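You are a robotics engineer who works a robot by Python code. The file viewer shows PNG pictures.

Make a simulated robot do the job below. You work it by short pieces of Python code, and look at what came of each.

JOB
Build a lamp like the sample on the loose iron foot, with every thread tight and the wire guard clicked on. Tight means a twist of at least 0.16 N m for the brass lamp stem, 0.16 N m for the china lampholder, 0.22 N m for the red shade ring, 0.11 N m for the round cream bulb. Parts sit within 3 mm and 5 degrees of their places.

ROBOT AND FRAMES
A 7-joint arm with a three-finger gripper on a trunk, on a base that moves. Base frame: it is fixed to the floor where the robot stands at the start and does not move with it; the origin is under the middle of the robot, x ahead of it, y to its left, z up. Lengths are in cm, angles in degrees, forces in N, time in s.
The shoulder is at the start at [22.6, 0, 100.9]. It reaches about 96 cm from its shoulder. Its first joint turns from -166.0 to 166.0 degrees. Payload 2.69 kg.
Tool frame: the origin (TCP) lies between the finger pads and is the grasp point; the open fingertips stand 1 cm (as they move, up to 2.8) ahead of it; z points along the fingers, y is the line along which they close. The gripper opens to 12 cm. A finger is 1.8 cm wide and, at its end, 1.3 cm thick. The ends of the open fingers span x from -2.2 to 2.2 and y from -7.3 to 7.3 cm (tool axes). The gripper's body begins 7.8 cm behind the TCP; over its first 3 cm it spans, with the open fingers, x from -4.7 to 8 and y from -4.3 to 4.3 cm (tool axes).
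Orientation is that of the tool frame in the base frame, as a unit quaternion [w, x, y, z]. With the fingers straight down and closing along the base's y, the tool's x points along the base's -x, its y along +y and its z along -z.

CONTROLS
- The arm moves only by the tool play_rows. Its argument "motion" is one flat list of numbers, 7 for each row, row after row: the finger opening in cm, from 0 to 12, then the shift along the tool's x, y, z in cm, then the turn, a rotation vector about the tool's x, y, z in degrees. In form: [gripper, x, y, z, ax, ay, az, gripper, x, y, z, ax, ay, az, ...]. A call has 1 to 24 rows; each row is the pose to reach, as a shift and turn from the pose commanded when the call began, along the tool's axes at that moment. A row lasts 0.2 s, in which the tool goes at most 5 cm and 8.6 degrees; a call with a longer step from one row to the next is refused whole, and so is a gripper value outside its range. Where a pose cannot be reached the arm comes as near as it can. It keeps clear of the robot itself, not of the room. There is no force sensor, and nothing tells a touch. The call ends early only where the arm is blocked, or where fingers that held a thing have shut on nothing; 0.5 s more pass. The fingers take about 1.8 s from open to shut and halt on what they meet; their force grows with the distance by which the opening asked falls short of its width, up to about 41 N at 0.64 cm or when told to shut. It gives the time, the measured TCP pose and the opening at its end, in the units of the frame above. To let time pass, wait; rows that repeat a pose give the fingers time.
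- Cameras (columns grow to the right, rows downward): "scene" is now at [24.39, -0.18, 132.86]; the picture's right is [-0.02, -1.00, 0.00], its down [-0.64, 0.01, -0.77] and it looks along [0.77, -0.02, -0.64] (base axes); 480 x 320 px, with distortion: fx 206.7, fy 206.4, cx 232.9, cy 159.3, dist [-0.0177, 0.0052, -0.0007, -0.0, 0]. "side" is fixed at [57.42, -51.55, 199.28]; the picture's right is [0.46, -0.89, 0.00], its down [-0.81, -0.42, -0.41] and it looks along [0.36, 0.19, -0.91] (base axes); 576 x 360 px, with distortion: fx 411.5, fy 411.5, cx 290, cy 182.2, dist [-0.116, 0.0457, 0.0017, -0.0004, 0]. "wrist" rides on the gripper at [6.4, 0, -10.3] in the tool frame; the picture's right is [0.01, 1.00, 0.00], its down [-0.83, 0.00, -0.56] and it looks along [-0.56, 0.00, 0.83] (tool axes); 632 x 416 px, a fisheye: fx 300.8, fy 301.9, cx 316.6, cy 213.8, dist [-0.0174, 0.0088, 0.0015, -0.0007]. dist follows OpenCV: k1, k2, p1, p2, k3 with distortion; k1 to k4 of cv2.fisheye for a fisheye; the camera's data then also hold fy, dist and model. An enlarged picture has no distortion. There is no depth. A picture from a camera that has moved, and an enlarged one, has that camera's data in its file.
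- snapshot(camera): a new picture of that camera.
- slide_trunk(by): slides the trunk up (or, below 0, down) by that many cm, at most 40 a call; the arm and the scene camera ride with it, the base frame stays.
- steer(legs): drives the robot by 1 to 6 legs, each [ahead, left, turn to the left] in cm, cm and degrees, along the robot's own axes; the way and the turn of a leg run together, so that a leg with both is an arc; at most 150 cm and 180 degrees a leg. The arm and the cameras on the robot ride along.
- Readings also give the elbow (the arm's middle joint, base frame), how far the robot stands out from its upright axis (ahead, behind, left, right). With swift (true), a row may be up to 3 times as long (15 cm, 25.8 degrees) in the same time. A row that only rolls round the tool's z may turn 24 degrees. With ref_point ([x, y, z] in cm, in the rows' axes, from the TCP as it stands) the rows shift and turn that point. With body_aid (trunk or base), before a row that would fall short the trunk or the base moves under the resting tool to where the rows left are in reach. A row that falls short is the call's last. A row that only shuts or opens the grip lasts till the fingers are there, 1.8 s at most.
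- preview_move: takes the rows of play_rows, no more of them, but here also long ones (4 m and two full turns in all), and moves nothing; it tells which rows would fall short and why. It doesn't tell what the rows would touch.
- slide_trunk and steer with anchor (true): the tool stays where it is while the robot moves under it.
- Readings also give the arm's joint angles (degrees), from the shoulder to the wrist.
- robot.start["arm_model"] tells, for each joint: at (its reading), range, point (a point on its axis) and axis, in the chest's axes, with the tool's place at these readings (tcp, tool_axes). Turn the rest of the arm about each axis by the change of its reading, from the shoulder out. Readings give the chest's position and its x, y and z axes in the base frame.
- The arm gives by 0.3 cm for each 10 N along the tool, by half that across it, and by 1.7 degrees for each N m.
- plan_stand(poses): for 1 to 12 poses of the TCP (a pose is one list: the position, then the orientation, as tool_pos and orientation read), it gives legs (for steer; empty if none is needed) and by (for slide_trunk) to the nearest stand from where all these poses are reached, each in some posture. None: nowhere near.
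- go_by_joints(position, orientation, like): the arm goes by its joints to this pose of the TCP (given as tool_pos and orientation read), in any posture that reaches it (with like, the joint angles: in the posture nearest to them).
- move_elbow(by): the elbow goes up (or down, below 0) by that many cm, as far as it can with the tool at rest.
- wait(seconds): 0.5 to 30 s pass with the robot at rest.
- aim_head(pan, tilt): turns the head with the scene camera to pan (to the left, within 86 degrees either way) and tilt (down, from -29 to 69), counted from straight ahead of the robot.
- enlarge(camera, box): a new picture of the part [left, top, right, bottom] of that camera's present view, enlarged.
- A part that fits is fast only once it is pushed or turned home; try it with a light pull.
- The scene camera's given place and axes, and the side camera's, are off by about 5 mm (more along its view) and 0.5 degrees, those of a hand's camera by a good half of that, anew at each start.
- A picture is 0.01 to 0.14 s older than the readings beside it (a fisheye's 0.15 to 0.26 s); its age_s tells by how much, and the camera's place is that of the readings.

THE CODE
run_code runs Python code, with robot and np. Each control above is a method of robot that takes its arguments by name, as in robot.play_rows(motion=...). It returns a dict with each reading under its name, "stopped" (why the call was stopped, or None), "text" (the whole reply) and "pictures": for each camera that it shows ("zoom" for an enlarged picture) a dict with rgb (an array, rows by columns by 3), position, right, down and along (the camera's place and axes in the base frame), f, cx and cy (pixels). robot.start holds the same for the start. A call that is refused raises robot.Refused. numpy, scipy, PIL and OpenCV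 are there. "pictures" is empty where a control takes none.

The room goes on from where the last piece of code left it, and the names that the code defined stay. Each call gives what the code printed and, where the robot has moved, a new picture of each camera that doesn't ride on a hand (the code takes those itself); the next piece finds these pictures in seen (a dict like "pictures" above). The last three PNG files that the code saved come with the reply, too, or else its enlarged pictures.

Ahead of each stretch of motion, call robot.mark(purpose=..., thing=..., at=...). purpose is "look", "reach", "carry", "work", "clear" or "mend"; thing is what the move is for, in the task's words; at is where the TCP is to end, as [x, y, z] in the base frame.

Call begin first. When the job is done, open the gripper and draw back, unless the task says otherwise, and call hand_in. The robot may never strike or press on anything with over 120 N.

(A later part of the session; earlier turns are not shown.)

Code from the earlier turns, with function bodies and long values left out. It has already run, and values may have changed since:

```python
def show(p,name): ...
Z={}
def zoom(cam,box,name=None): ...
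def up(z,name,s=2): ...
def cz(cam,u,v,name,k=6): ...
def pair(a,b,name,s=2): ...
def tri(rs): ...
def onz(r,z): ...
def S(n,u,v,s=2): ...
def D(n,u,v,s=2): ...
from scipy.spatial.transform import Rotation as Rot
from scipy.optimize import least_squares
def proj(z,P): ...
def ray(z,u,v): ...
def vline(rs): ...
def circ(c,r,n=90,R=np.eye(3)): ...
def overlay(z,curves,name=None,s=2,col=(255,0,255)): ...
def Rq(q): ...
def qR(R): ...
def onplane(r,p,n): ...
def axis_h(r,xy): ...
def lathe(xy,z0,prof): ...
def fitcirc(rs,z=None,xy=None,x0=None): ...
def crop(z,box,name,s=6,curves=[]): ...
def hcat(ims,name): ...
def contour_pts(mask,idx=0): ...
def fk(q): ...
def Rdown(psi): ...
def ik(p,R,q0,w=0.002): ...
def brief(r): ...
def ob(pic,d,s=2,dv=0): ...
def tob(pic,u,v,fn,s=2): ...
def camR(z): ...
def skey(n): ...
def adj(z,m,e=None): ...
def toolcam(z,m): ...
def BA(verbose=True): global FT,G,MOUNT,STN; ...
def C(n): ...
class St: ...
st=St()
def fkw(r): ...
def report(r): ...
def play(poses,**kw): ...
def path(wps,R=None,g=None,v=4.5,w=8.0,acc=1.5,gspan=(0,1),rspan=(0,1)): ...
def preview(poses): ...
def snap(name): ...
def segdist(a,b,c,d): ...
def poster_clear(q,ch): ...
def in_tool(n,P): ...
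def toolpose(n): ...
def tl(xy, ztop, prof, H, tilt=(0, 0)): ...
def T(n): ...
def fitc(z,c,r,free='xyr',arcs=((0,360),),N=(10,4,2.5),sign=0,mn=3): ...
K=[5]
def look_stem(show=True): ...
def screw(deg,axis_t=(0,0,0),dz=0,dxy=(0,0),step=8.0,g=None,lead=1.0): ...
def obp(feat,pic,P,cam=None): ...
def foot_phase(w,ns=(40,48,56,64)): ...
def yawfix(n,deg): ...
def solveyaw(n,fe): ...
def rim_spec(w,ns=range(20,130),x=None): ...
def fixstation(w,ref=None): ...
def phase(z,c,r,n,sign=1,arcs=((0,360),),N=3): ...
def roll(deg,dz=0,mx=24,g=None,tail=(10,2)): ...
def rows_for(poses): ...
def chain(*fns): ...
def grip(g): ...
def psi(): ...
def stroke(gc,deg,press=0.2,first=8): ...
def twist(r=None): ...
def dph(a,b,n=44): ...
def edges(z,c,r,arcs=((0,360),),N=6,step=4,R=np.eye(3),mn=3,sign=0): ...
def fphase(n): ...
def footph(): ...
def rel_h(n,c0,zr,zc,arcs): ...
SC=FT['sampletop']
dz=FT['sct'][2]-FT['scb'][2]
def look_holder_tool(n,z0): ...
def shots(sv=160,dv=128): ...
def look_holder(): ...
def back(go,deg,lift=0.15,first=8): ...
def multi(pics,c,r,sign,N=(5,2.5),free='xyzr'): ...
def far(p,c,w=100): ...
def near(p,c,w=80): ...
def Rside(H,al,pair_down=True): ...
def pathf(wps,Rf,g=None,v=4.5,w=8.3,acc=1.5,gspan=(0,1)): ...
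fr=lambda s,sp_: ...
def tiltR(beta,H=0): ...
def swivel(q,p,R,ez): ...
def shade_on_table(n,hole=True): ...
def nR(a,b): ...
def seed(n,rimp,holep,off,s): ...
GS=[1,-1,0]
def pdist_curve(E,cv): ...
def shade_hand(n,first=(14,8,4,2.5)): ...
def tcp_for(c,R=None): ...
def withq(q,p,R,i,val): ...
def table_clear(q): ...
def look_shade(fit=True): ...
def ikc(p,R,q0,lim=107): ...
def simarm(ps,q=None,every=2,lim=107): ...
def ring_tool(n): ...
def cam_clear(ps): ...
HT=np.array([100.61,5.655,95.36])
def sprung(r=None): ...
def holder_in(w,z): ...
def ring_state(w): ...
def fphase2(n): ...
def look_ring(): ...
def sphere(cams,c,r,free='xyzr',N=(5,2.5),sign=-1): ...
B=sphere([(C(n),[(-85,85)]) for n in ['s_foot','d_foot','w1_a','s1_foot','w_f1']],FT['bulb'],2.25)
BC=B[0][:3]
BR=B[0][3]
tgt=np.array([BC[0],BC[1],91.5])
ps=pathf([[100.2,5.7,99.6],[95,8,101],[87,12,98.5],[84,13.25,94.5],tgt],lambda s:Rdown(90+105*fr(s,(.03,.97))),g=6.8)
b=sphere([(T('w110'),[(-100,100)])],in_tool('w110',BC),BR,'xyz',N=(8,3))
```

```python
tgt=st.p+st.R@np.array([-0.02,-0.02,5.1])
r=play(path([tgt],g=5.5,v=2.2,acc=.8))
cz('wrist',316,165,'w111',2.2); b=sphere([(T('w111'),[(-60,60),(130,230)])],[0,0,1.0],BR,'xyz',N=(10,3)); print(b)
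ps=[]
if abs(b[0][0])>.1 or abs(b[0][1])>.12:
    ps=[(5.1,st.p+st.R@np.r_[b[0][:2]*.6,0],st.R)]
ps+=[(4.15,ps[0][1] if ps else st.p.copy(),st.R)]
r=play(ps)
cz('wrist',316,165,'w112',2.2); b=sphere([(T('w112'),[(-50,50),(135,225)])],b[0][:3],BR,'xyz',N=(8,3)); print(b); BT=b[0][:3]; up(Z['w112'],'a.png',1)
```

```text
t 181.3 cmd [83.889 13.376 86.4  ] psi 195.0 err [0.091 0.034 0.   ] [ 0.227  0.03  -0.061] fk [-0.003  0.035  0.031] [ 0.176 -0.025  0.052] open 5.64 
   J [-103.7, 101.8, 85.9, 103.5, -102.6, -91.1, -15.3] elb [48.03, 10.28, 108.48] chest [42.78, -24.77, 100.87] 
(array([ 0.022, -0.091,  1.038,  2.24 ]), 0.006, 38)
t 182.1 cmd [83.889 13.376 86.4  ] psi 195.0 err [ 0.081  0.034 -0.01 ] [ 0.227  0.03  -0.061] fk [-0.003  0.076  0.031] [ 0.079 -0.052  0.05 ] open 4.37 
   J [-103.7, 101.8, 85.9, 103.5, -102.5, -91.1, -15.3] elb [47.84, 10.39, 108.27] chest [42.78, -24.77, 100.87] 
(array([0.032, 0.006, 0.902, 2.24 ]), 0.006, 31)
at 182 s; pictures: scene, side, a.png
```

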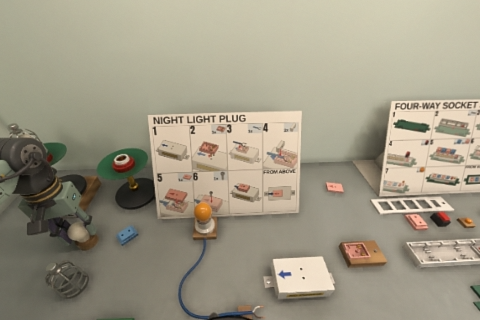

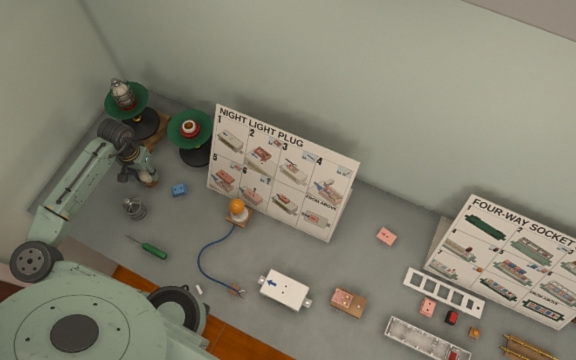

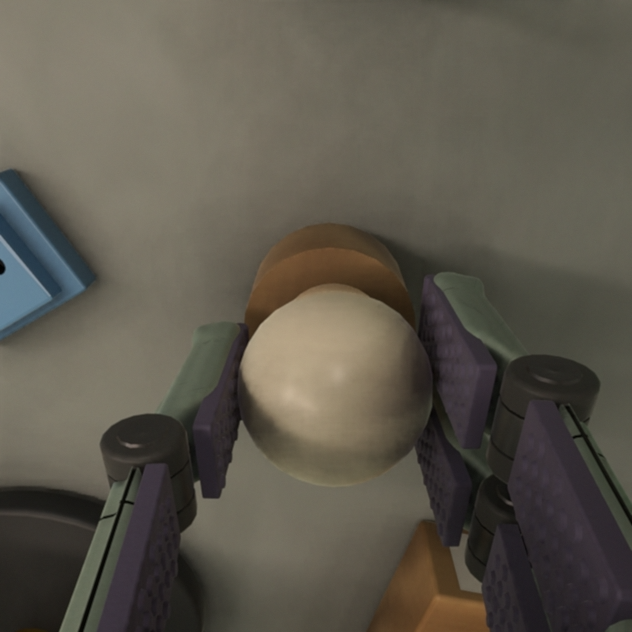

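```python
tgt=np.array([100.53,5.60,102.7]); p0=psi()
robot.mark(purpose='carry',thing='round cream bulb',at=[100.53,5.6,100.5])
ps=pathf([st.p+[0,0,3.2],st.p+[0.05,-.02,5.5],[86.5,12.2,99.5],[93,9,103.8],[98.8,6.2,103.8],tgt],lambda s:Rdown(p0+(250-p0)*fr(s,(.2,.95))),v=3.5,acc=.9)
print(len(ps)); simarm(ps,None,4); r=play(ps)
def bshots():
    K[0]+=1;k=K[0]; w,s,d='w%d_a'%k,'s%d'%k,'d%d'%k
    cz('wrist',316,165,w,2.2);cz('scene',119,150,s,6);cz('side',187,122,d,6); return w,s,d
K[0]=120; w,s,d=bshots()
hcat([crop(C(s),[130,30,350,280],None,4),crop(C(d),[190,40,390,280],None,4)],'a.png'); up(Z[w],'b.png')
```

```text
13
0 [83.9 13.4 87.2] q [-104.  102.   85.  103. -103.  -92.  -15.] e 0.00 elb [ 48.  10. 109.] wr [ 84.  13. 111.] clr 21.6
4 [85.4 12.7 97.5] q [-101.  111.   79.   96. -112.  -98.  -26.] e 0.00 elb [ 50.   9. 114.] wr [ 85.  13. 121.] clr 21.6
8 [ 94.5   8.2 103.8] q [ -84.  120.   83.   81. -119. -100.  -58.] e 0.00 elb [ 59.   6. 119.] wr [ 95.   8. 127.] clr 21.6
12 [100.5   5.6 102.7] q [ -73.  120.   89.   73. -119.  -99.  -73.] e 0.00 elb [ 65.   4. 119.] wr [101.   6. 126.] clr 21.6
t 185.1 cmd [100.53   5.6  102.7 ] psi 250.0 err [ 0.06 -0.05  0.03] [-0.291  0.216 -0.05 ] fk [ 0.132 -0.164  0.192] [-0.224  0.217  0.009] open 4.37 
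   J [-72.1, 112.4, 79.2, 72.9, -109.2, -106.4, -75.7] elb [66.39, 5.78, 115.46] chest [42.91, -24.82, 101.0]
at 185 s; pictures: scene, side, a.png, b.png
```

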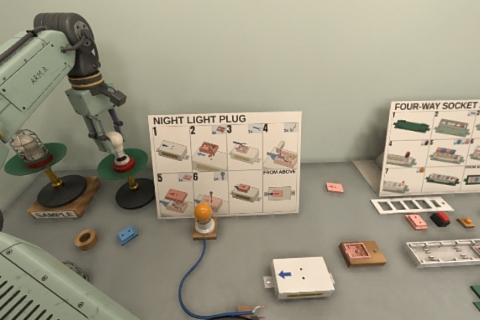

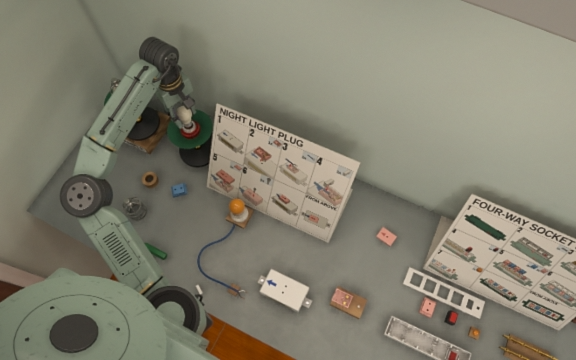

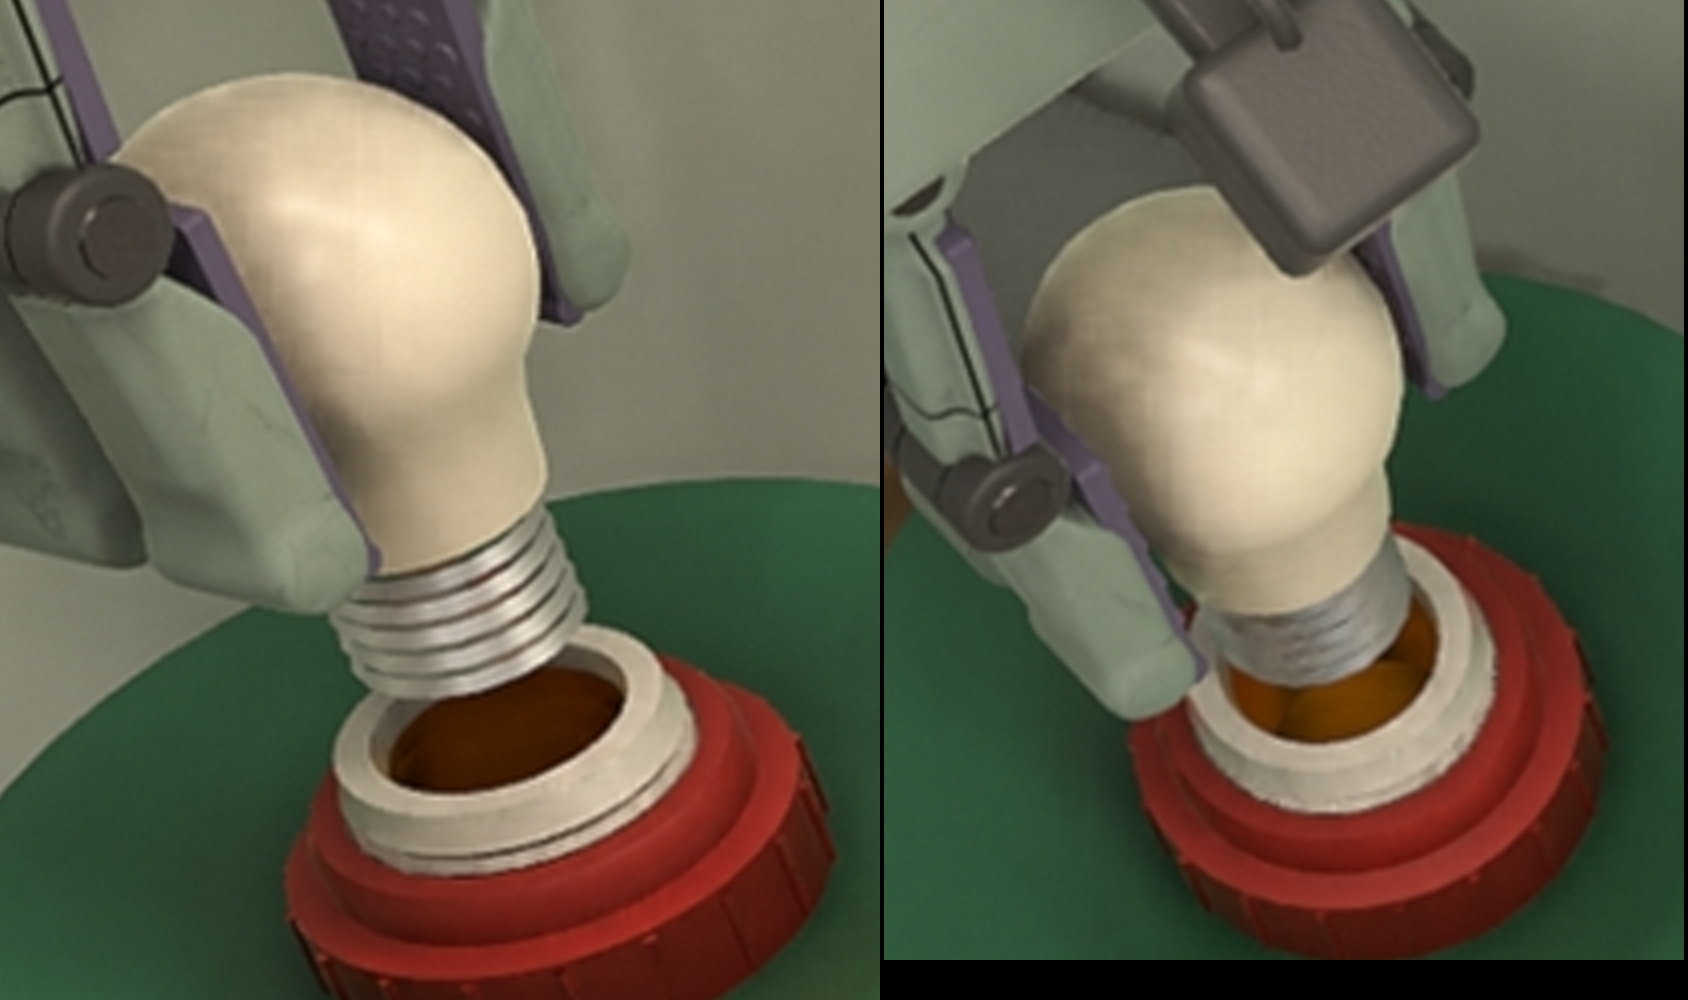

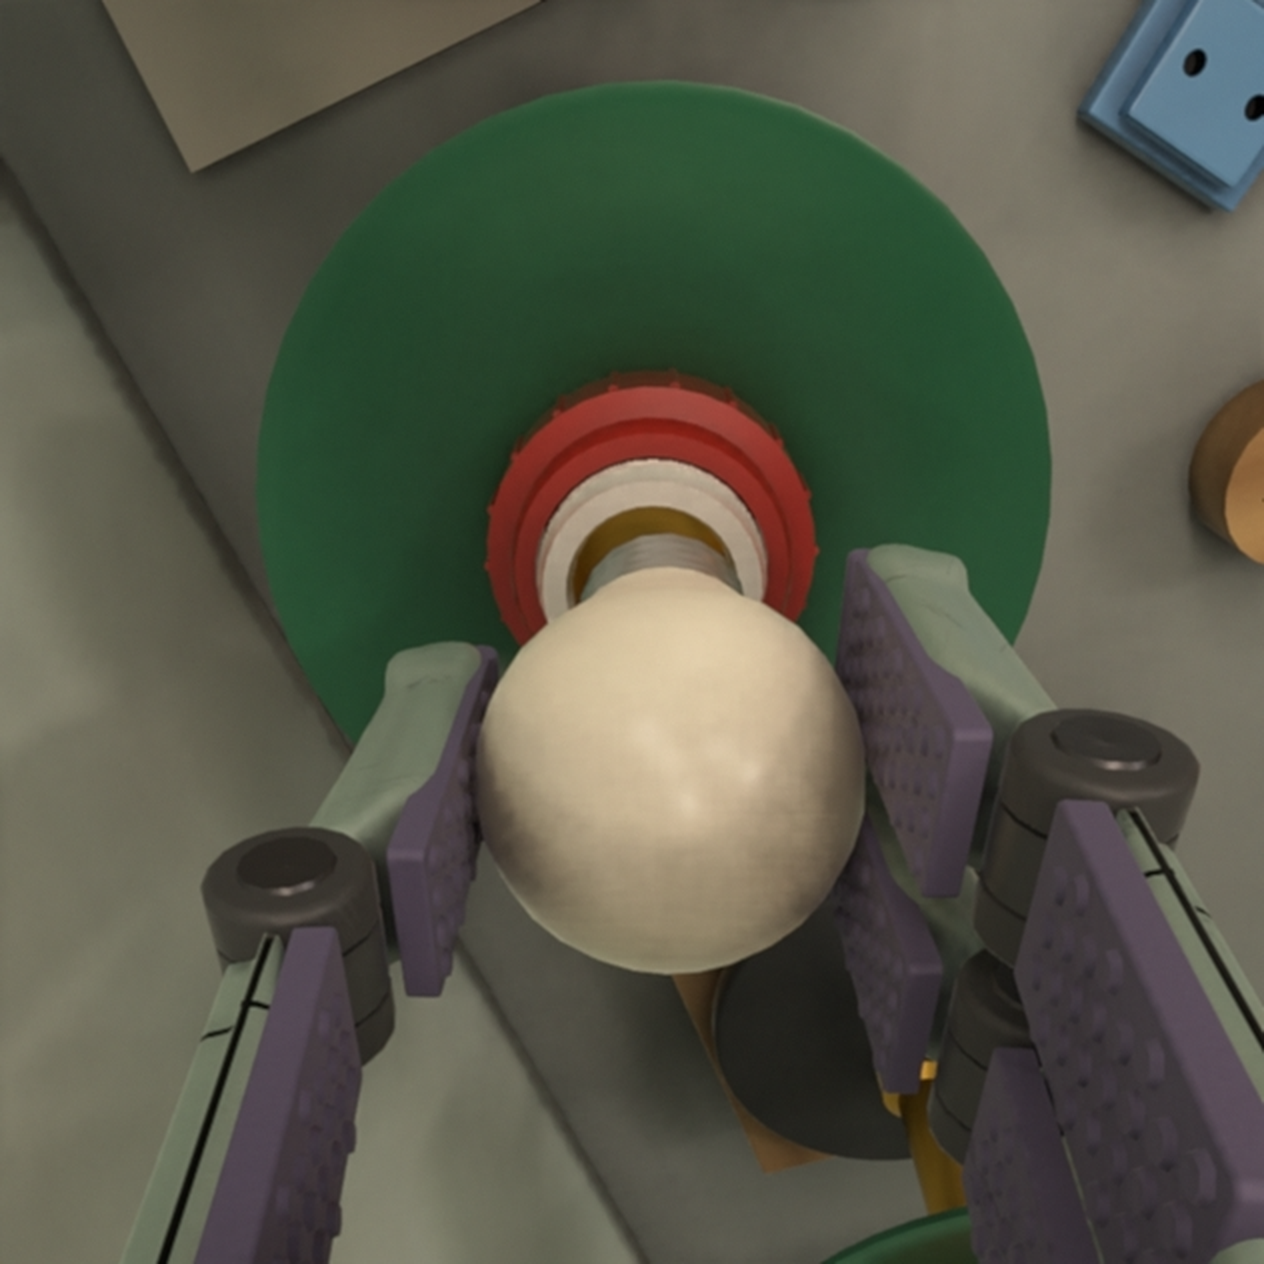

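```python
HTs=[fitc(C(n),HT,1.425,'xy',arcs=[(170,300)],sign=1,N=(3,2)) for n in (s,d)]; print(HTs)
def fix2(w,arcs=None):
    STN.pop(skey(w),None); z=C(w); a=psi(); x=HT.copy()
    for N in (8,3,2):
        D_=[(h,r_,np.array([ray(z,*e)[1] for e in edges(z,x+[0,0,h],r_,[(a-wd,a+wd)],N,sign=sg)]).reshape(-1,3)) for h,r_,wd,sg in [(-1.54,6.907,100,GS),(-1.62,2.9,0,0)][:1]]; o=z['position']
        def f(x): return np.concatenate([np.linalg.norm((o+Dv*((x[2]+h-o[2])/Dv[:,2])[:,None])[:,:2]-x[:2],axis=1)-r_ for h,r_,Dv in D_])
        x=least_squares(f,x,loss='cauchy',f_scale=.03).x
    return x
print('shade-based',fix2(w)); hw=fitc(C(w),HT,1.425,'xy',arcs=[(180,320)],sign=1,N=(5,2)); print('socket in wrist',hw)
STN[skey(w)]=np.r_[HT-hw[0][:3],0,0,0]; tp,R=toolpose(w); print(tp-st.p)
b=sphere([(T(w),[(-60,-20),(20,60),(135,225)])],BT,BR,'xyz',N=(5,2)); bc=tp+R@b[0][:3]; print(b,bc)
print('fixed',sphere([(C(s),[(-40,100)]),(C(d),[(-60,15),(75,120)])],bc,BR,'xyz'))
base=multi([(w,[(195,305)]),(s,[(180,250)]),(d,[(190,290)])],bc-[0,0,4.95],1.27,[0,0,-1],N=(5,2.5),free='xyz'); print(base)
base2=multi([(w,[(195,305)]),(s,[(180,250)]),(d,[(190,290)])],bc-[0,0,4.95],1.27,[0,0,-1],N=(5,2.5)); print(base2)
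cv=[circ(base2[0][:3],base2[0][3]),circ(bc-[0,0,3.1],1.45)]
hcat([crop(C(s),[190,120,310,240],None,5,cv),crop(C(d),[240,140,360,250],None,5,cv),crop(C(w),[270,230,390,330],None,5,cv)],'a.png')
```

```text
[(array([100.586,   5.629,  95.36 ,   1.425]), 33, 33), (array([100.613,   5.659,  95.36 ,   1.425]), 33, 33)]
shade-based [100.773   5.396  95.277]
socket in wrist (array([100.828,   5.461,  95.36 ,   1.425]), 35, 35)
[-0.039 -0.011  0.043]
(array([0.015, 0.006, 0.925, 2.24 ]), 0.005, 33) [100.475   5.576 101.818]
fixed (array([100.586,   5.531, 101.741,   2.24 ]), 0.008, 64)
(array([100.485,   5.53 ,  96.733,   1.27 ]), np.float64(0.02336145176506088), 71)
(array([100.432,   5.449,  96.729,   1.179]), np.float64(0.012761573677613325), 70)
at 185 s; pictures: a.png
```

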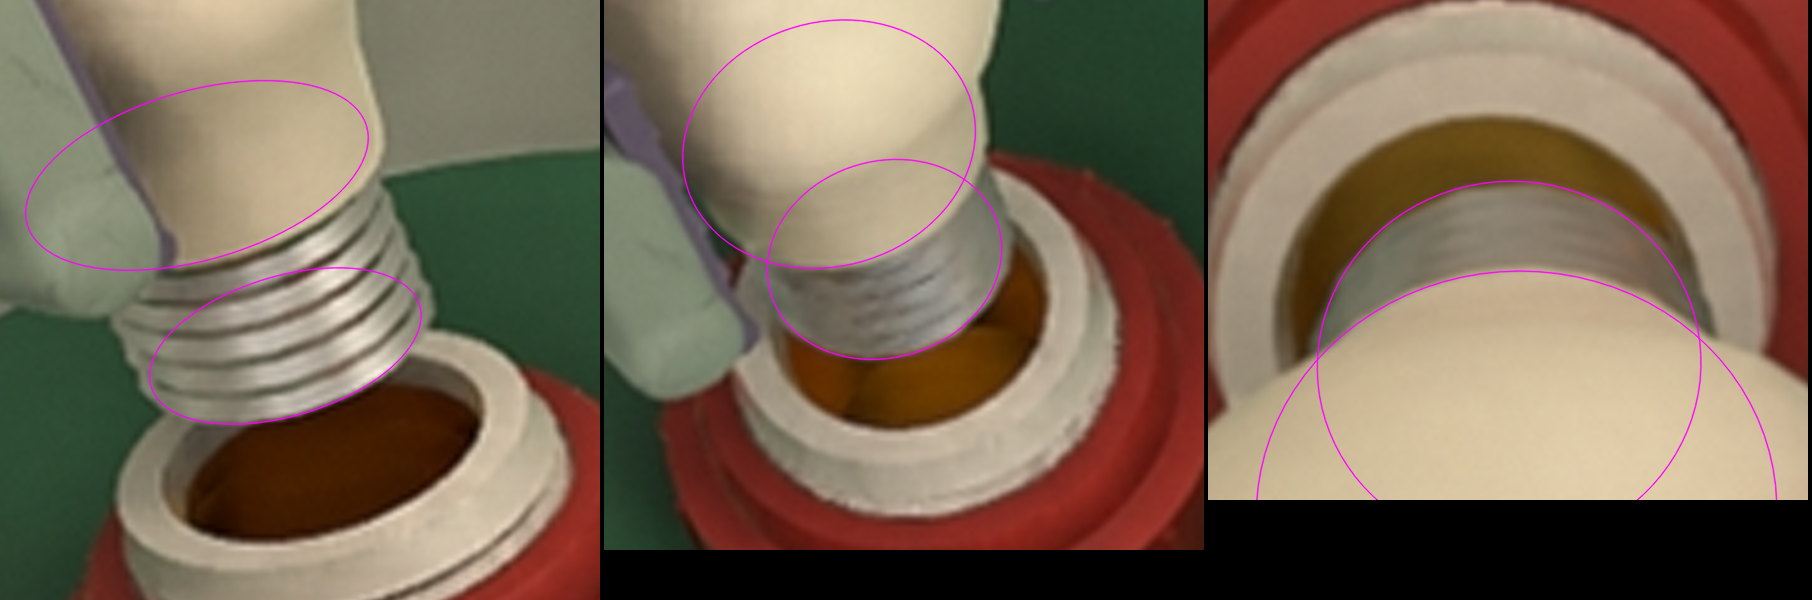

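```python
sb=sphere([(C('s_top'),[(-70,80)]),(C('d_top'),[(-100,-50),(30,100)])],[SC[0],SC[1],102.5],BR,'xyz',N=(8,3)); print('sample bulb',sb,sb[0][2]-dz if False else '', FT['sct'][2]-FT['scb'][2], FT['sampletop'])
AXC=np.array([100.58,5.66])
r=play(path([[*AXC,101.9],[*AXC,101.1]],v=.7,acc=.4))
robot.mark(purpose='work',thing='round cream bulb',at=[100.58,5.65,99.6])
for i in range(4):
    print('sprung',sprung())
    if sprung()>.2: break
    r=play(screw(16,dz=-.4))
def look_bulb(show=True):
    global BT
    w,s,d=bshots(); x=fix2(w); STN[skey(w)]=np.r_[HT-x-[.055,.065,.083],0,0,0]; tp,R=toolpose(w)
    b=sphere([(T(w),[(-60,-25),(25,55),(135,225)])],BT,BR,'xyz',N=(7,2.5)); BT=b[0][:3]; bc=tp+R@BT
    print('tool-cmd',tp-st.p,'bulb in tool',b,'world',bc,'twist %.2f'%twist())
    if show: hcat([crop(C(s),[130,70,350,300],None,3),crop(C(d),[190,60,390,290],None,3),crop(C(w),[200,150,470,510],None,2)],'a.png')
    return bc
bc=look_bulb()
```

```text
sample bulb (array([ 98.62 ,  26.779, 102.425,   2.24 ]), 0.01, 55)  3.8001934934604407 [ 98.634  26.725 107.58 ]
t 186.1 cmd [100.58   5.66 101.1 ] psi 250.0 err [0.02 0.04 0.12] [-0.132  0.188  0.044] fk [ 0.088 -0.078  0.008] [-0.204  0.26   0.027] open 4.37 
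   J [-72.8, 110.8, 79.6, 74.8, -108.2, -105.1, -76.3] elb [66.13, 6.23, 114.1] chest [42.91, -24.82, 101.0] 
sprung 0.06424454674782254
t 187.0 cmd [100.58   5.66 100.7 ] psi 234.0 err [0.11 0.03 0.06] [0.102 0.052 0.101] fk [0.131 0.033 0.017] [0.118 0.072 0.073] open 4.37 
   J [-73.0, 109.9, 78.9, 75.3, -107.2, -105.1, -60.5] elb [65.93, 6.5, 113.91] chest [42.92, -24.82, 100.95] 
sprung 0.03825665611235962
t 187.7 cmd [100.58   5.66 100.3 ] psi 218.0 err [ 0.06 -0.02  0.15] [ 0.437 -0.213  0.079] fk [0.133 0.106 0.135] [ 0.298 -0.06   0.198] open 4.37 
   J [-73.0, 109.1, 78.1, 75.7, -106.4, -105.4, -44.8] elb [66.06, 6.49, 113.18] chest [42.89, -24.65, 100.85] 
sprung 0.14245195388942022
t 188.6 cmd [100.58   5.66  99.9 ] psi 202.0 err [0.11 0.01 0.38] [ 0.044 -0.225  0.212] fk [0.15  0.042 0.391] [ 0.046 -0.296  0.244] open 4.34 
   J [-72.7, 107.6, 76.4, 76.1, -104.4, -106.6, -29.4] elb [66.22, 6.9, 112.52] chest [42.87, -24.65, 100.86] 
sprung 0.3854340832241263
tool-cmd [ 0.004 -0.     0.253] bulb in tool (array([-0.017,  0.001,  0.85 ,  2.24 ]), 0.007, 31) world [100.604   5.669  99.303] twist 0.23
at 189 s; pictures: scene, side, a.png
```

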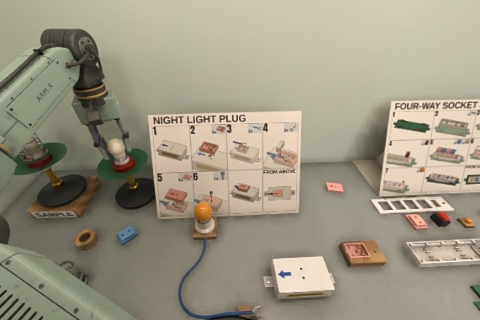

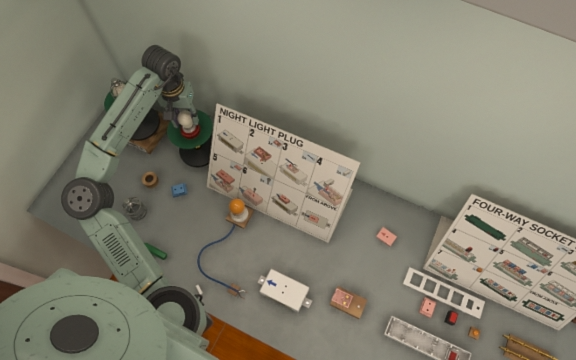

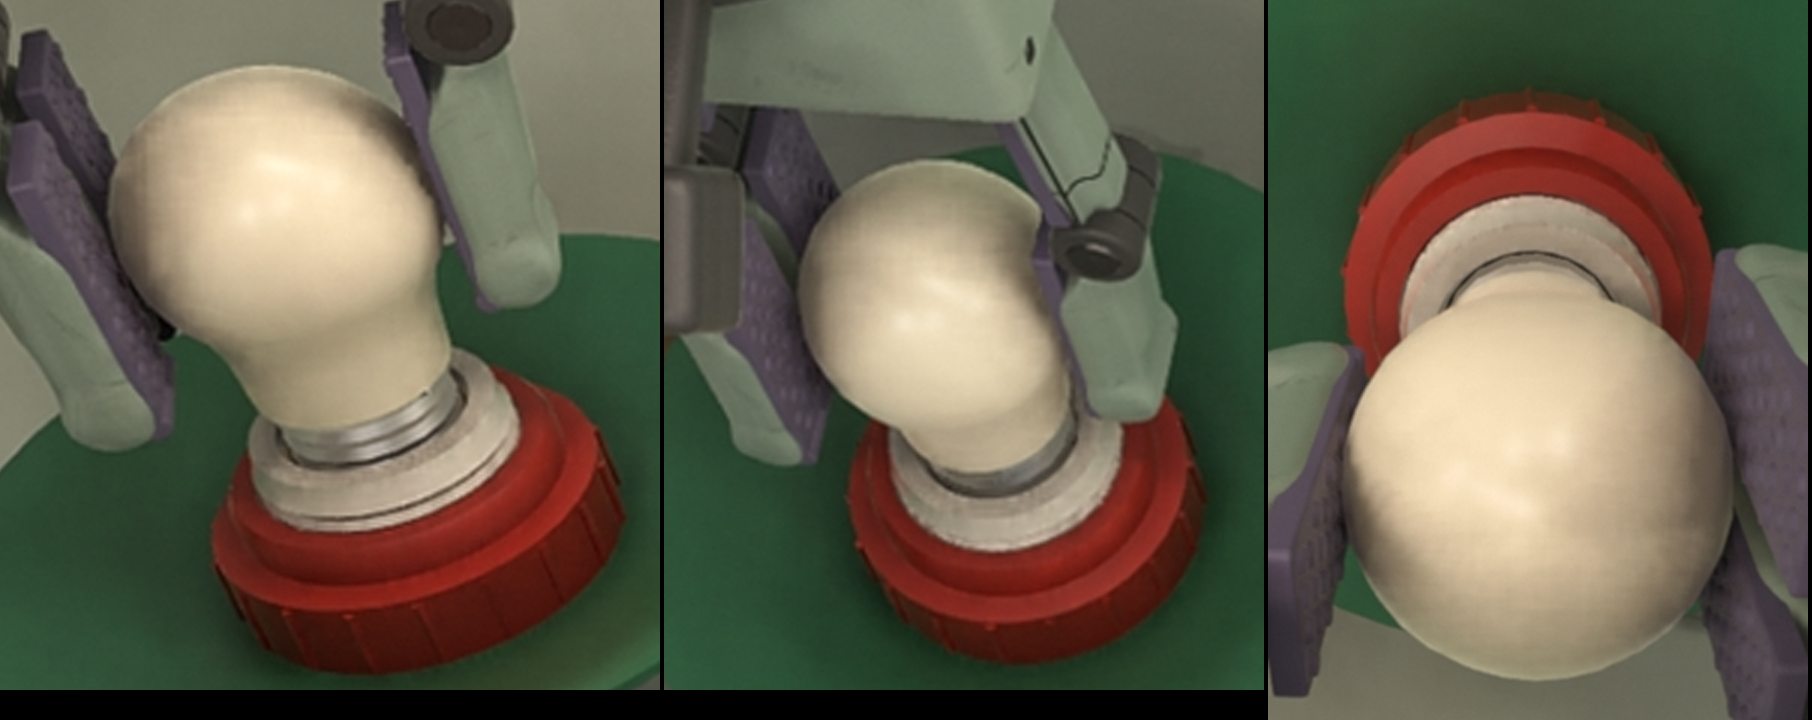

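```python
AXC=np.array([100.57,5.64])
r=play(chain(lambda:screw(8,dxy=AXC-st.p[:2]),lambda:roll(182))); bc=look_bulb()
if bc[2]<99.2 and twist()>-.5:
    r=play(back(5.4,318,0.15)); r=play(stroke(4.15,318,0.42)); bc=look_bulb()
```

```text
t 191.2 cmd [100.57   5.64  99.9 ] psi 12.0 err [ 0.04 -0.03  0.04] [-0.114 -0.012  0.066] fk [0.071 0.138 0.055] [-0.152  0.05   0.039] open 4.34 
   J [-72.3, 105.2, 73.9, 76.3, -101.8, -108.7, 159.9] elb [66.67, 7.1, 111.17] chest [42.9, -24.64, 100.84] 
tool-cmd [0.176 0.048 0.049] bulb in tool (array([-0.031,  0.164,  0.973,  2.24 ]), 0.013, 12) world [100.748   5.517  98.977] twist 0.05
t 195.0 cmd [100.57   5.64 100.05] psi 330.0 err [ 0.1  -0.02  0.  ] [-0.059 -0.221 -0.344] fk [-0.026  0.172 -0.041] [-0.182 -0.182 -0.394] open 5.35 
   J [-74.1, 115.3, 86.5, 76.2, -114.1, -99.2, -155.2] elb [64.99, 5.33, 116.25] chest [42.89, -24.67, 100.95] 
t 199.7 cmd [100.57   5.64  99.63] psi 12.0 err [ 0.15  0.06 -0.11] [ 0.036 -0.342  0.066] fk [ 0.07   0.059 -0.04 ] [ 0.142 -0.29   0.072] open 4.34 
   J [-72.1, 104.4, 73.7, 76.7, -100.9, -109.1, 159.6] elb [66.72, 7.47, 110.91] chest [42.9, -24.67, 101.0] 
tool-cmd [ 0.135  0.084 -0.305] bulb in tool (array([-0.066,  0.207,  1.013,  2.24 ]), 0.01, 18) world [100.678   5.509  98.311] twist 0.07
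at 200 s; pictures: scene, side, a.png
```

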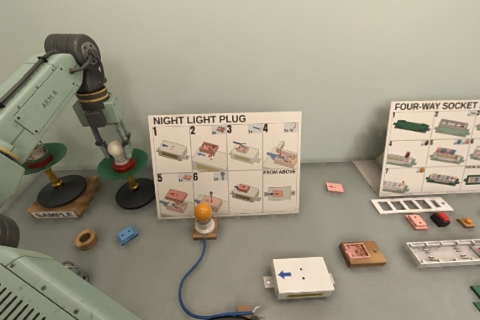

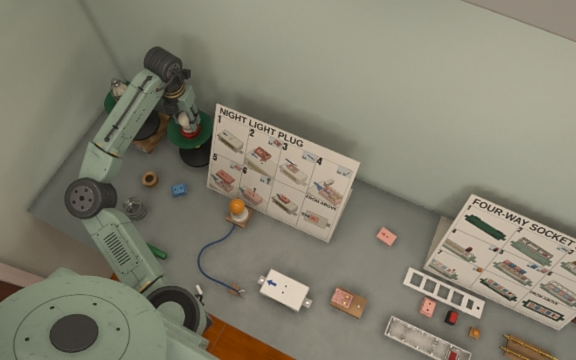

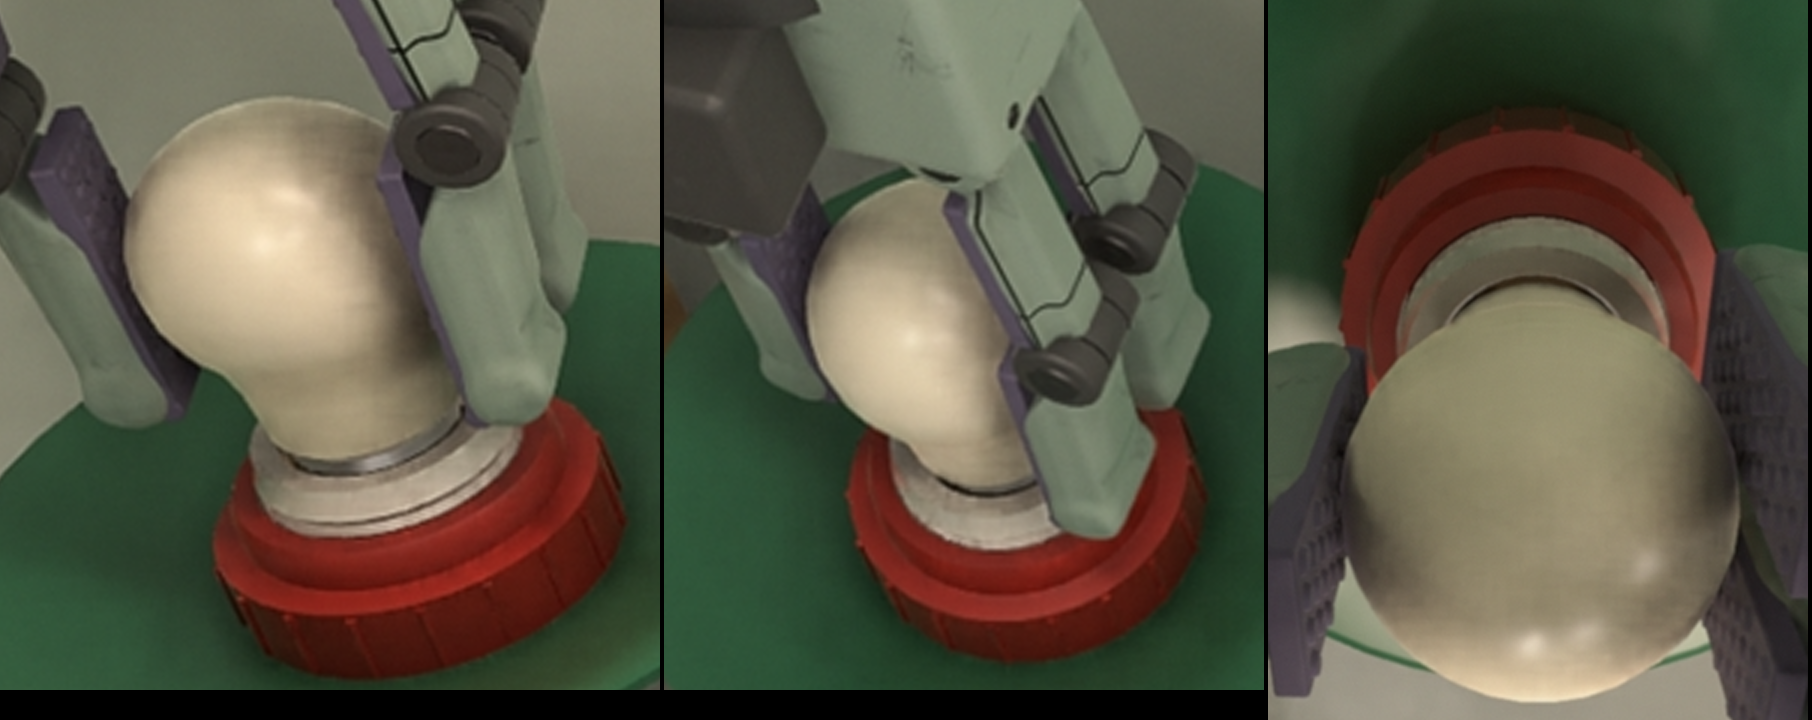

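```python
def bulb_h(s):
    z=C(s); b=sphere([(z,[(-85,30)])],[100.6,5.66,99.0],BR,'xy',N=(12,4,2),sign=0); h=fitc(z,HT-[0,0,1.62],2.9,'xy',arcs=[(170,260)],sign=-1,N=(4,2))
    o=z['position']; return axis_h((o,b[0][:3]-o),h[0][:2]),b[1:],h[0][:2]
for k in range(122,K[0]+1): print(k,bulb_h('s%d'%k))
z=C('s_top'); b=sphere([(z,[(-70,80)])],sb[0][:3],BR,'xy',sign=-1); rimS=multi([('s_top',far('s_top',SC,100)),('d_top',far('d_top',SC,100))],[SC[0],SC[1],97.65],6.907,GS,free='xyz',N=(8,3)); print('sample shade rim',rimS,'bulb over rim',sb[0][2]-rimS[0][2],'guard top over rim',FT['sampletop'][2]-rimS[0][2])
print('own rim',multi([('s122',far('s122',HT,100)),('d122',far('d122',HT,100)),('d73',far('d73',HT,100)),('w122_a',near('w122_a',HT,90))][:2],HT-[0,0,1.54],6.907,GS,free='xyz',N=(8,3)))
```

```text
122 ((np.float64(99.37), 0.03), (0.004, 26), array([100.588,   5.646]))
123 ((np.float64(99.17), 0.01), (0.005, 28), array([100.582,   5.669]))
124 ((np.float64(98.83), -0.0), (0.007, 29), array([100.614,   5.654]))
sample shade rim (array([98.611, 26.731, 97.742,  6.907]), np.float64(0.020323459799362453), 79) bulb over rim 4.682293915738171 guard top over rim 9.838028546208875
own rim (array([100.537,   5.567,  93.794,   6.907]), np.float64(0.013364503144911222), 66)
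at 200 s; pictures: none, as the robot has not moved
```

```python
r=play(back(5.4,324,0.1)); r=play(stroke(4.2,264,0.42)); w,s,d=bshots(); print(bulb_h(s),twist())
for i in range(3):
    if twist()<-.55: break
    r=play(roll(21,mx=14,tail=(6,2))); w,s,d=bshots(); print(bulb_h(s),twist())
hcat([crop(C(s),[130,70,350,300],None,3),crop(C(d),[190,60,390,290],None,3),crop(C(w),[200,150,470,510],None,2)],'a.png')
```

```text
t 203.6 cmd [100.57   5.64  99.73] psi 336.0 err [0.12 0.07 0.19] [-0.024 -0.112  0.013] fk [0.093 0.038 0.179] [-0.004 -0.073 -0.028] open 5.34 
   J [-74.1, 117.6, 89.4, 76.3, -116.8, -96.9, -160.0] elb [64.94, 4.96, 117.59] chest [42.88, -24.71, 100.88] 
t 207.4 cmd [100.57   5.64  99.31] psi 72.0 err [-0.03 -0.05  0.1 ] [-0.093 -0.067  0.139] fk [-0.063  0.019  0.046] [0.038 0.024 0.126] open 4.31 
   J [-72.9, 105.7, 75.5, 77.2, -102.7, -107.2, 99.9] elb [66.31, 7.1, 111.7] chest [42.83, -24.76, 100.94] 
((np.float64(98.55), -0.0), (0.008, 23), array([100.603,   5.675])) 0.1327275593317539
t 208.2 cmd [100.57   5.64  99.31] psi 51.0 err [ 0.   -0.05  0.09] [ 0.202 -0.157  0.073] fk [ 0.001 -0.067  0.093] [ 0.183 -0.03   0.128] open 4.31 
   J [-73.1, 107.6, 77.7, 77.0, -104.9, -105.6, 121.3] elb [66.52, 6.76, 112.24] chest [42.83, -24.75, 100.89] 
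((np.float64(98.52), 0.01), (0.007, 21), array([100.604,   5.654])) 0.10081846227856445
t 209.0 cmd [100.57   5.64  99.31] psi 30.0 err [ 0.01 -0.05  0.07] [ 0.059 -0.221 -0.269] fk [ 0.059 -0.043  0.1  ] [ 0.203 -0.087 -0.17 ] open 4.31 
   J [-72.8, 106.5, 76.4, 76.9, -103.5, -106.7, 141.8] elb [66.58, 7.24, 112.07] chest [42.87, -24.78, 100.91] 
((np.float64(98.5), -0.0), (0.009, 25), array([100.622,   5.671])) -0.2196909863751656
t 209.8 cmd [100.57   5.64  99.31] psi 9.0 err [-0.02 -0.05  0.06] [ 0.352 -0.087 -0.061] fk [-0.015 -0.039  0.094] [ 0.348 -0.162  0.061] open 4.31 
   J [-72.7, 105.6, 75.3, 77.2, -102.3, -107.6, 162.7] elb [66.48, 7.22, 111.72] chest [42.88, -24.78, 100.94] 
((np.float64(98.48), -0.02), (0.006, 28), array([100.624,   5.652])) -0.00016322079963555433
at 210 s; pictures: scene, side, a.png
```

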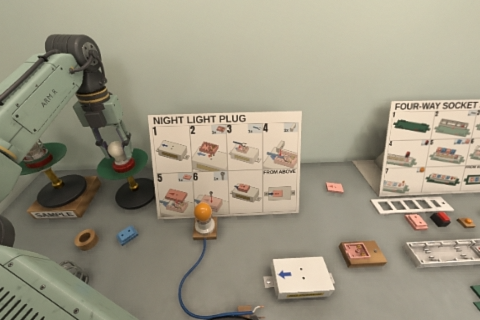

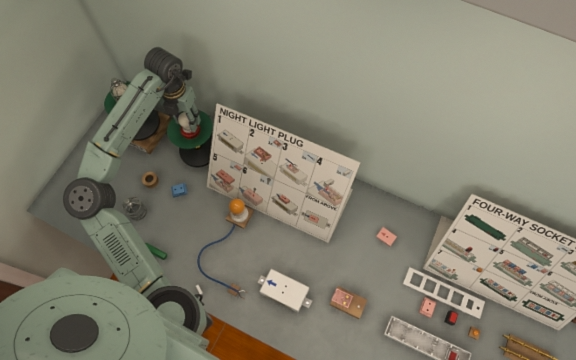

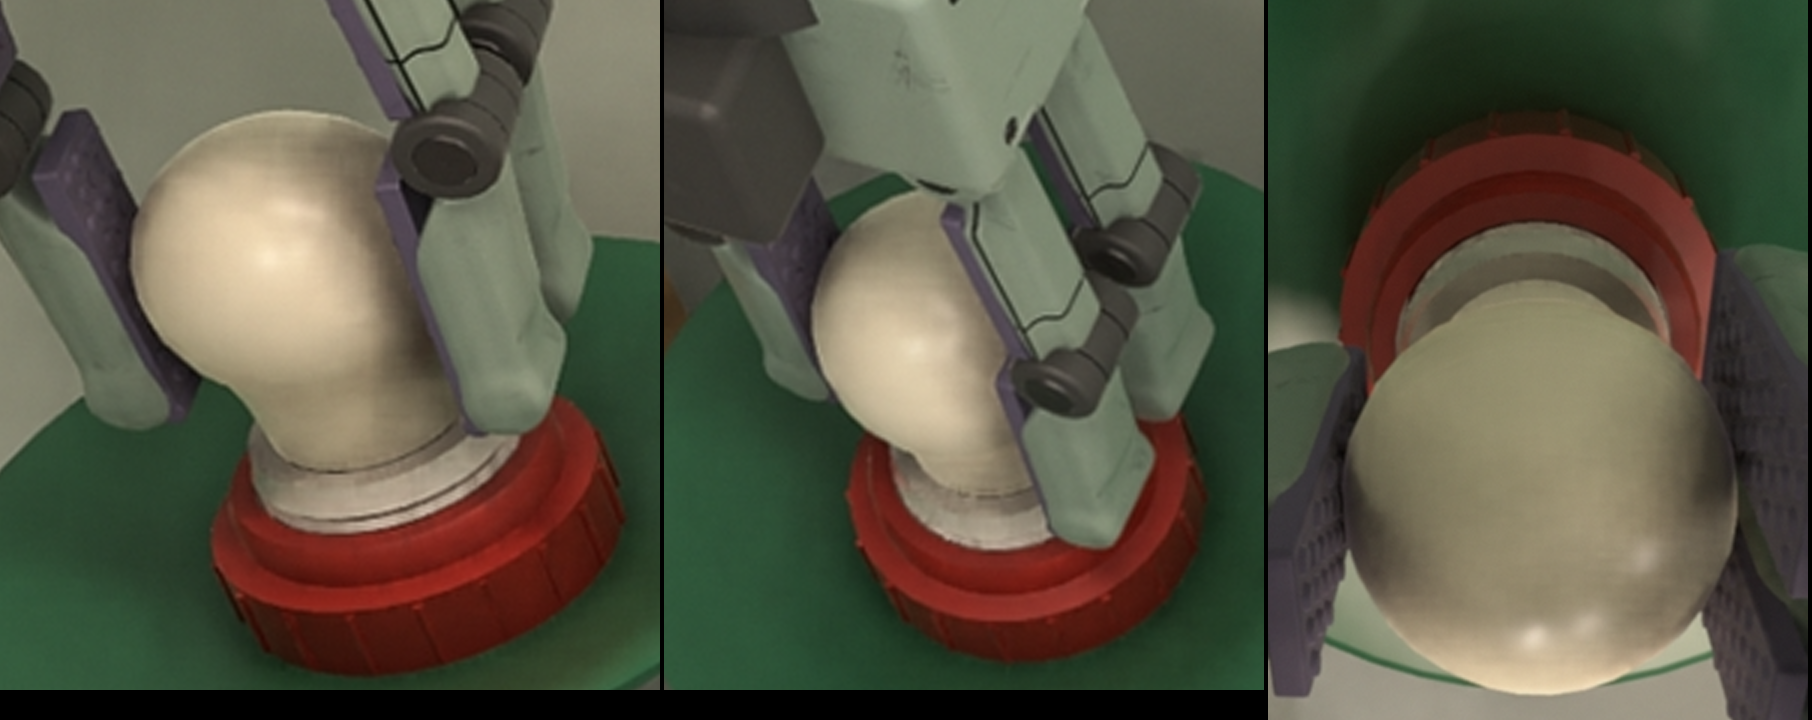

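```python
r=play(back(5.4,171,0.1)); r=play(stroke(4.2,40,0.22)); w,s,d=bshots(); print(bulb_h(s),twist())
for i in range(8):
    if twist()<-.55: break
    r=play(roll(16,mx=12,tail=(5,2))); w,s,d=bshots(); print(bulb_h(s),twist())
hcat([crop(C(s),[130,70,350,300],None,3),crop(C(d),[190,60,390,290],None,3),crop(C(w),[200,150,470,510],None,2)],'a.png')
```

```text
t 212.5 cmd [100.57   5.64  99.41] psi 180.0 err [-0.11 -0.13  0.05] [0.    0.115 0.115] fk [ 0.076 -0.012  0.158] [-0.025  0.12   0.151] open 5.37 
   J [-74.2, 114.3, 85.8, 77.0, -113.0, -99.2, -5.4] elb [65.54, 5.91, 116.14] chest [42.93, -24.71, 101.02] 
t 214.4 cmd [100.57   5.64  99.19] psi 140.0 err [ 0.11 -0.09  0.22] [ 0.068 -0.147 -0.122] fk [-0.027 -0.064  0.146] [ 0.034 -0.086 -0.091] open 4.32 
   J [-73.9, 110.4, 81.3, 77.2, -108.5, -102.4, 33.0] elb [65.54, 6.51, 113.95] chest [42.81, -24.8, 100.98] 
((np.float64(98.45), -0.02), (0.005, 25), array([100.608,   5.665])) -0.10638215069771367
t 215.2 cmd [100.57   5.64  99.19] psi 124.0 err [-0.01 -0.07  0.21] [ 0.149 -0.209 -0.205] fk [ 0.054 -0.059  0.196] [ 0.176 -0.115 -0.326] open 4.32 
   J [-73.6, 109.6, 80.3, 76.9, -107.6, -103.4, 48.6] elb [65.54, 6.58, 113.57] chest [42.87, -24.79, 100.96] 
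((np.float64(98.45), -0.02), (0.005, 22), array([100.618,   5.708])) -0.2655626775427124
t 216.0 cmd [100.57   5.64  99.19] psi 108.0 err [-0.03 -0.03  0.21] [ 0.093 -0.067 -0.232] fk [0.059 0.083 0.058] [ 0.156 -0.035 -0.349] open 4.32 
   J [-73.4, 108.8, 79.3, 76.8, -106.5, -104.3, 64.4] elb [65.78, 6.37, 113.22] chest [42.88, -24.71, 100.79] 
((np.float64(98.47), 0.12), (0.017, 15), array([100.615,   5.687])) -0.29043485471363156
t 217.2 cmd [100.57   5.64  99.19] psi 92.0 err [-0.03 -0.1   0.21] [ 0.162  0.003 -0.269] fk [ 0.05  -0.009  0.061] [ 0.163  0.061 -0.341] open 4.32 
   J [-73.3, 108.1, 78.5, 77.1, -105.6, -104.9, 80.0] elb [66.03, 6.74, 112.66] chest [42.89, -24.72, 100.87] 
((np.float64(98.42), -0.06), (0.015, 19), array([100.61 ,   5.654])) -0.304937813528387
t 218.1 cmd [100.57   5.64  99.19] psi 76.0 err [ 0.12 -0.08  0.05] [ 0.071 -0.09  -0.192] fk [ 0.091 -0.005  0.009] [ 0.056  0.02  -0.191] open 4.32 
   J [-73.0, 106.5, 76.6, 77.2, -103.7, -106.3, 95.7] elb [66.45, 7.03, 111.92] chest [42.91, -24.71, 100.86] 
((np.float64(98.42), 0.06), (0.009, 19), array([100.585,   5.634])) -0.19143979188925453
t 218.9 cmd [100.57   5.64  99.19] psi 60.0 err [ 0.12 -0.07  0.04] [-0.042 -0.157 -0.414] fk [ 0.028 -0.064 -0.066] [ 0.034 -0.075 -0.33 ] open 4.32 
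   J [-72.8, 105.5, 75.6, 77.2, -102.6, -107.1, 111.4] elb [66.13, 7.23, 111.57] chest [42.84, -24.81, 100.92] 
((np.float64(98.43), -0.0), (0.008, 23), array([100.602,   5.648])) -0.3718329017928703
t 219.7 cmd [100.57   5.64  99.19] psi 44.0 err [ 0.13 -0.07  0.03] [ 0.043 -0.106 -0.411] fk [ 0.073 -0.079  0.042] [-0.05  -0.053 -0.379] open 4.32 
   J [-72.7, 105.3, 75.1, 77.1, -102.3, -107.5, 127.3] elb [66.33, 7.15, 111.4] chest [42.89, -24.81, 100.86] 
((np.float64(98.43), -0.03), (0.01, 25), array([100.593,   5.651])) -0.3950724823126461
t 220.5 cmd [100.57   5.64  99.19] psi 28.0 err [ 0.16 -0.05  0.01] [-0.083 -0.139 -0.239] fk [ 0.117 -0.031  0.04 ] [ 0.027 -0.096 -0.343] open 4.32 
   J [-73.0, 106.6, 77.0, 77.1, -103.9, -106.0, 143.7] elb [66.22, 7.06, 112.15] chest [42.89, -24.79, 101.05] 
((np.float64(98.42), -0.02), (0.009, 27), array([100.596,   5.661])) -0.2908980990652449
t 221.3 cmd [100.57   5.64  99.19] psi 12.0 err [ 0.13 -0.08  0.02] [ 0.114  0.012 -0.516] fk [ 0.059 -0.023  0.06 ] [ 0.098 -0.126 -0.548] open 4.32 
   J [-72.9, 106.0, 76.2, 77.2, -103.1, -106.7, 159.3] elb [66.17, 7.22, 111.84] chest [42.89, -24.79, 101.04] 
((np.float64(98.43), -0.02), (0.005, 28), array([100.605,   5.657])) -0.5321144219433365
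at 221 s; pictures: scene, side, a.png
```

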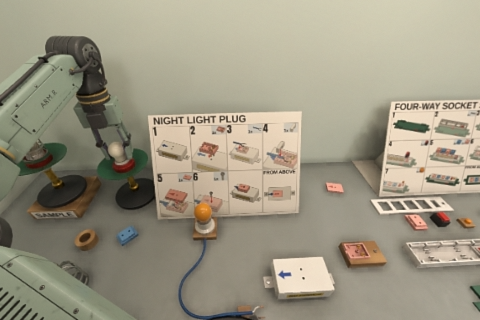

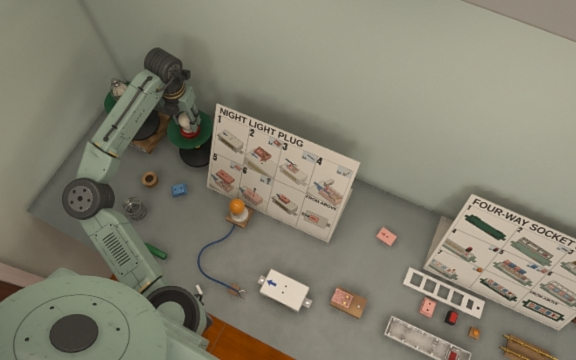

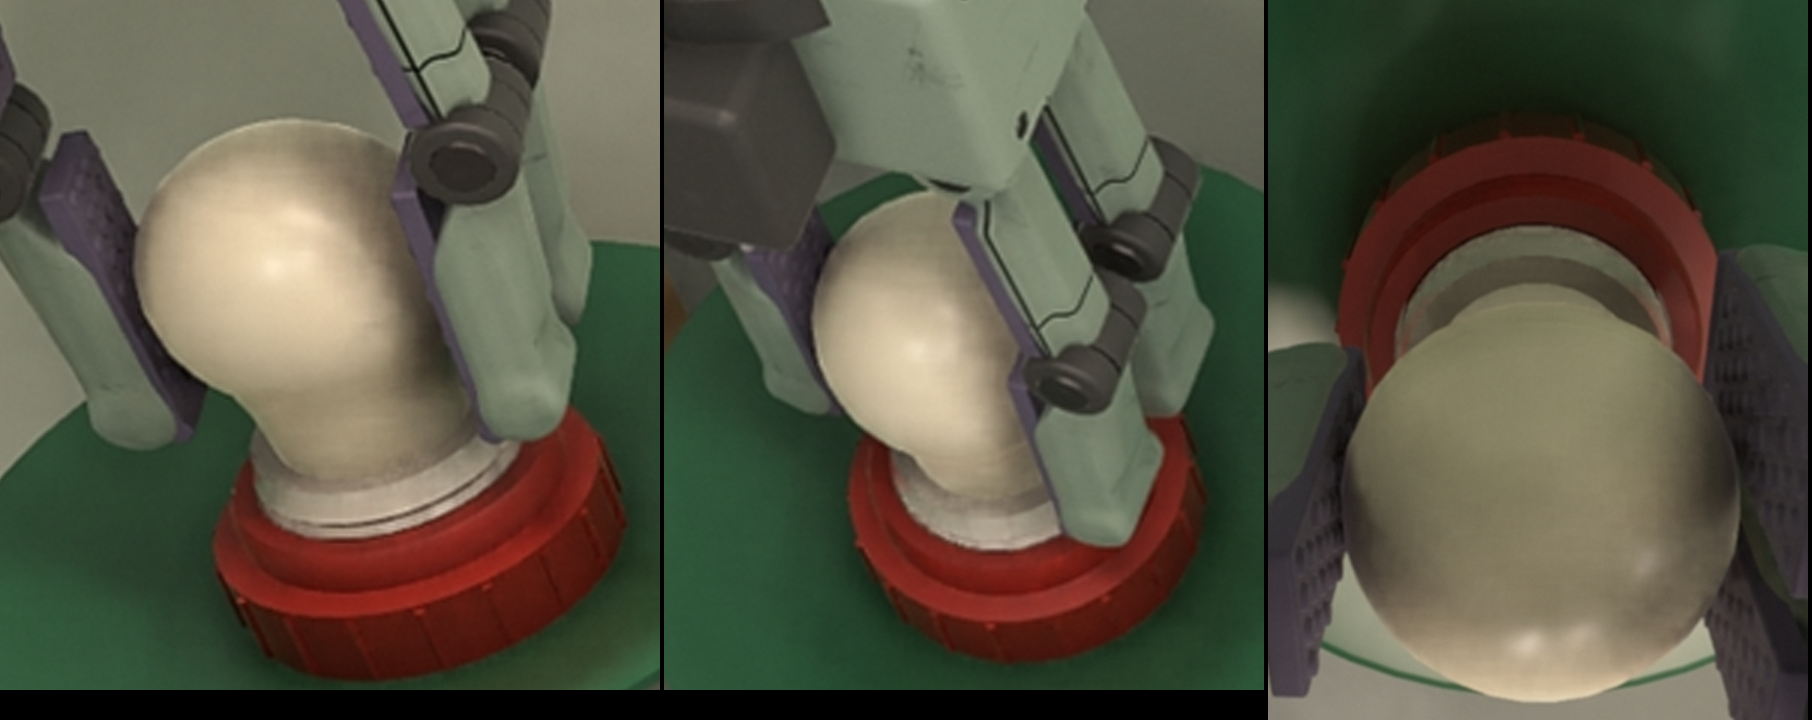

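```python
t0=twist(); zA=Z[w]
robot.mark(purpose='clear',thing='round cream bulb',at=[100.3,5.6,105])
r=play(grip(5.6)); print(t0,twist(),(twist()-t0)/1.7)
w,s,d=bshots(); print(bulb_h(s))
print(np.degrees(Rot.from_matrix(camR(Z[w])@camR(zA).T).as_rotvec()))
```

```text
t 221.8 cmd [100.57   5.64  99.19] psi 12.0 err [ 0.13 -0.07  0.02] [ 0.024 -0.228 -0.06 ] fk [ 0.071 -0.011  0.047] [ 0.053 -0.058 -0.049] open 5.57 
   J [-72.9, 105.9, 76.1, 77.2, -103.0, -106.7, 159.8] elb [66.17, 7.22, 111.84] chest [42.88, -24.79, 101.04] 
-0.5321144219433365 -0.054725200738711656 0.28081718894389696
((np.float64(98.43), -0.01), (0.004, 25), array([100.599,   5.648]))
[-0.021 -0.069 -0.494]
at 222 s; pictures: scene, side, 425_zoom.png, 426_zoom.png, 427_zoom.png
```

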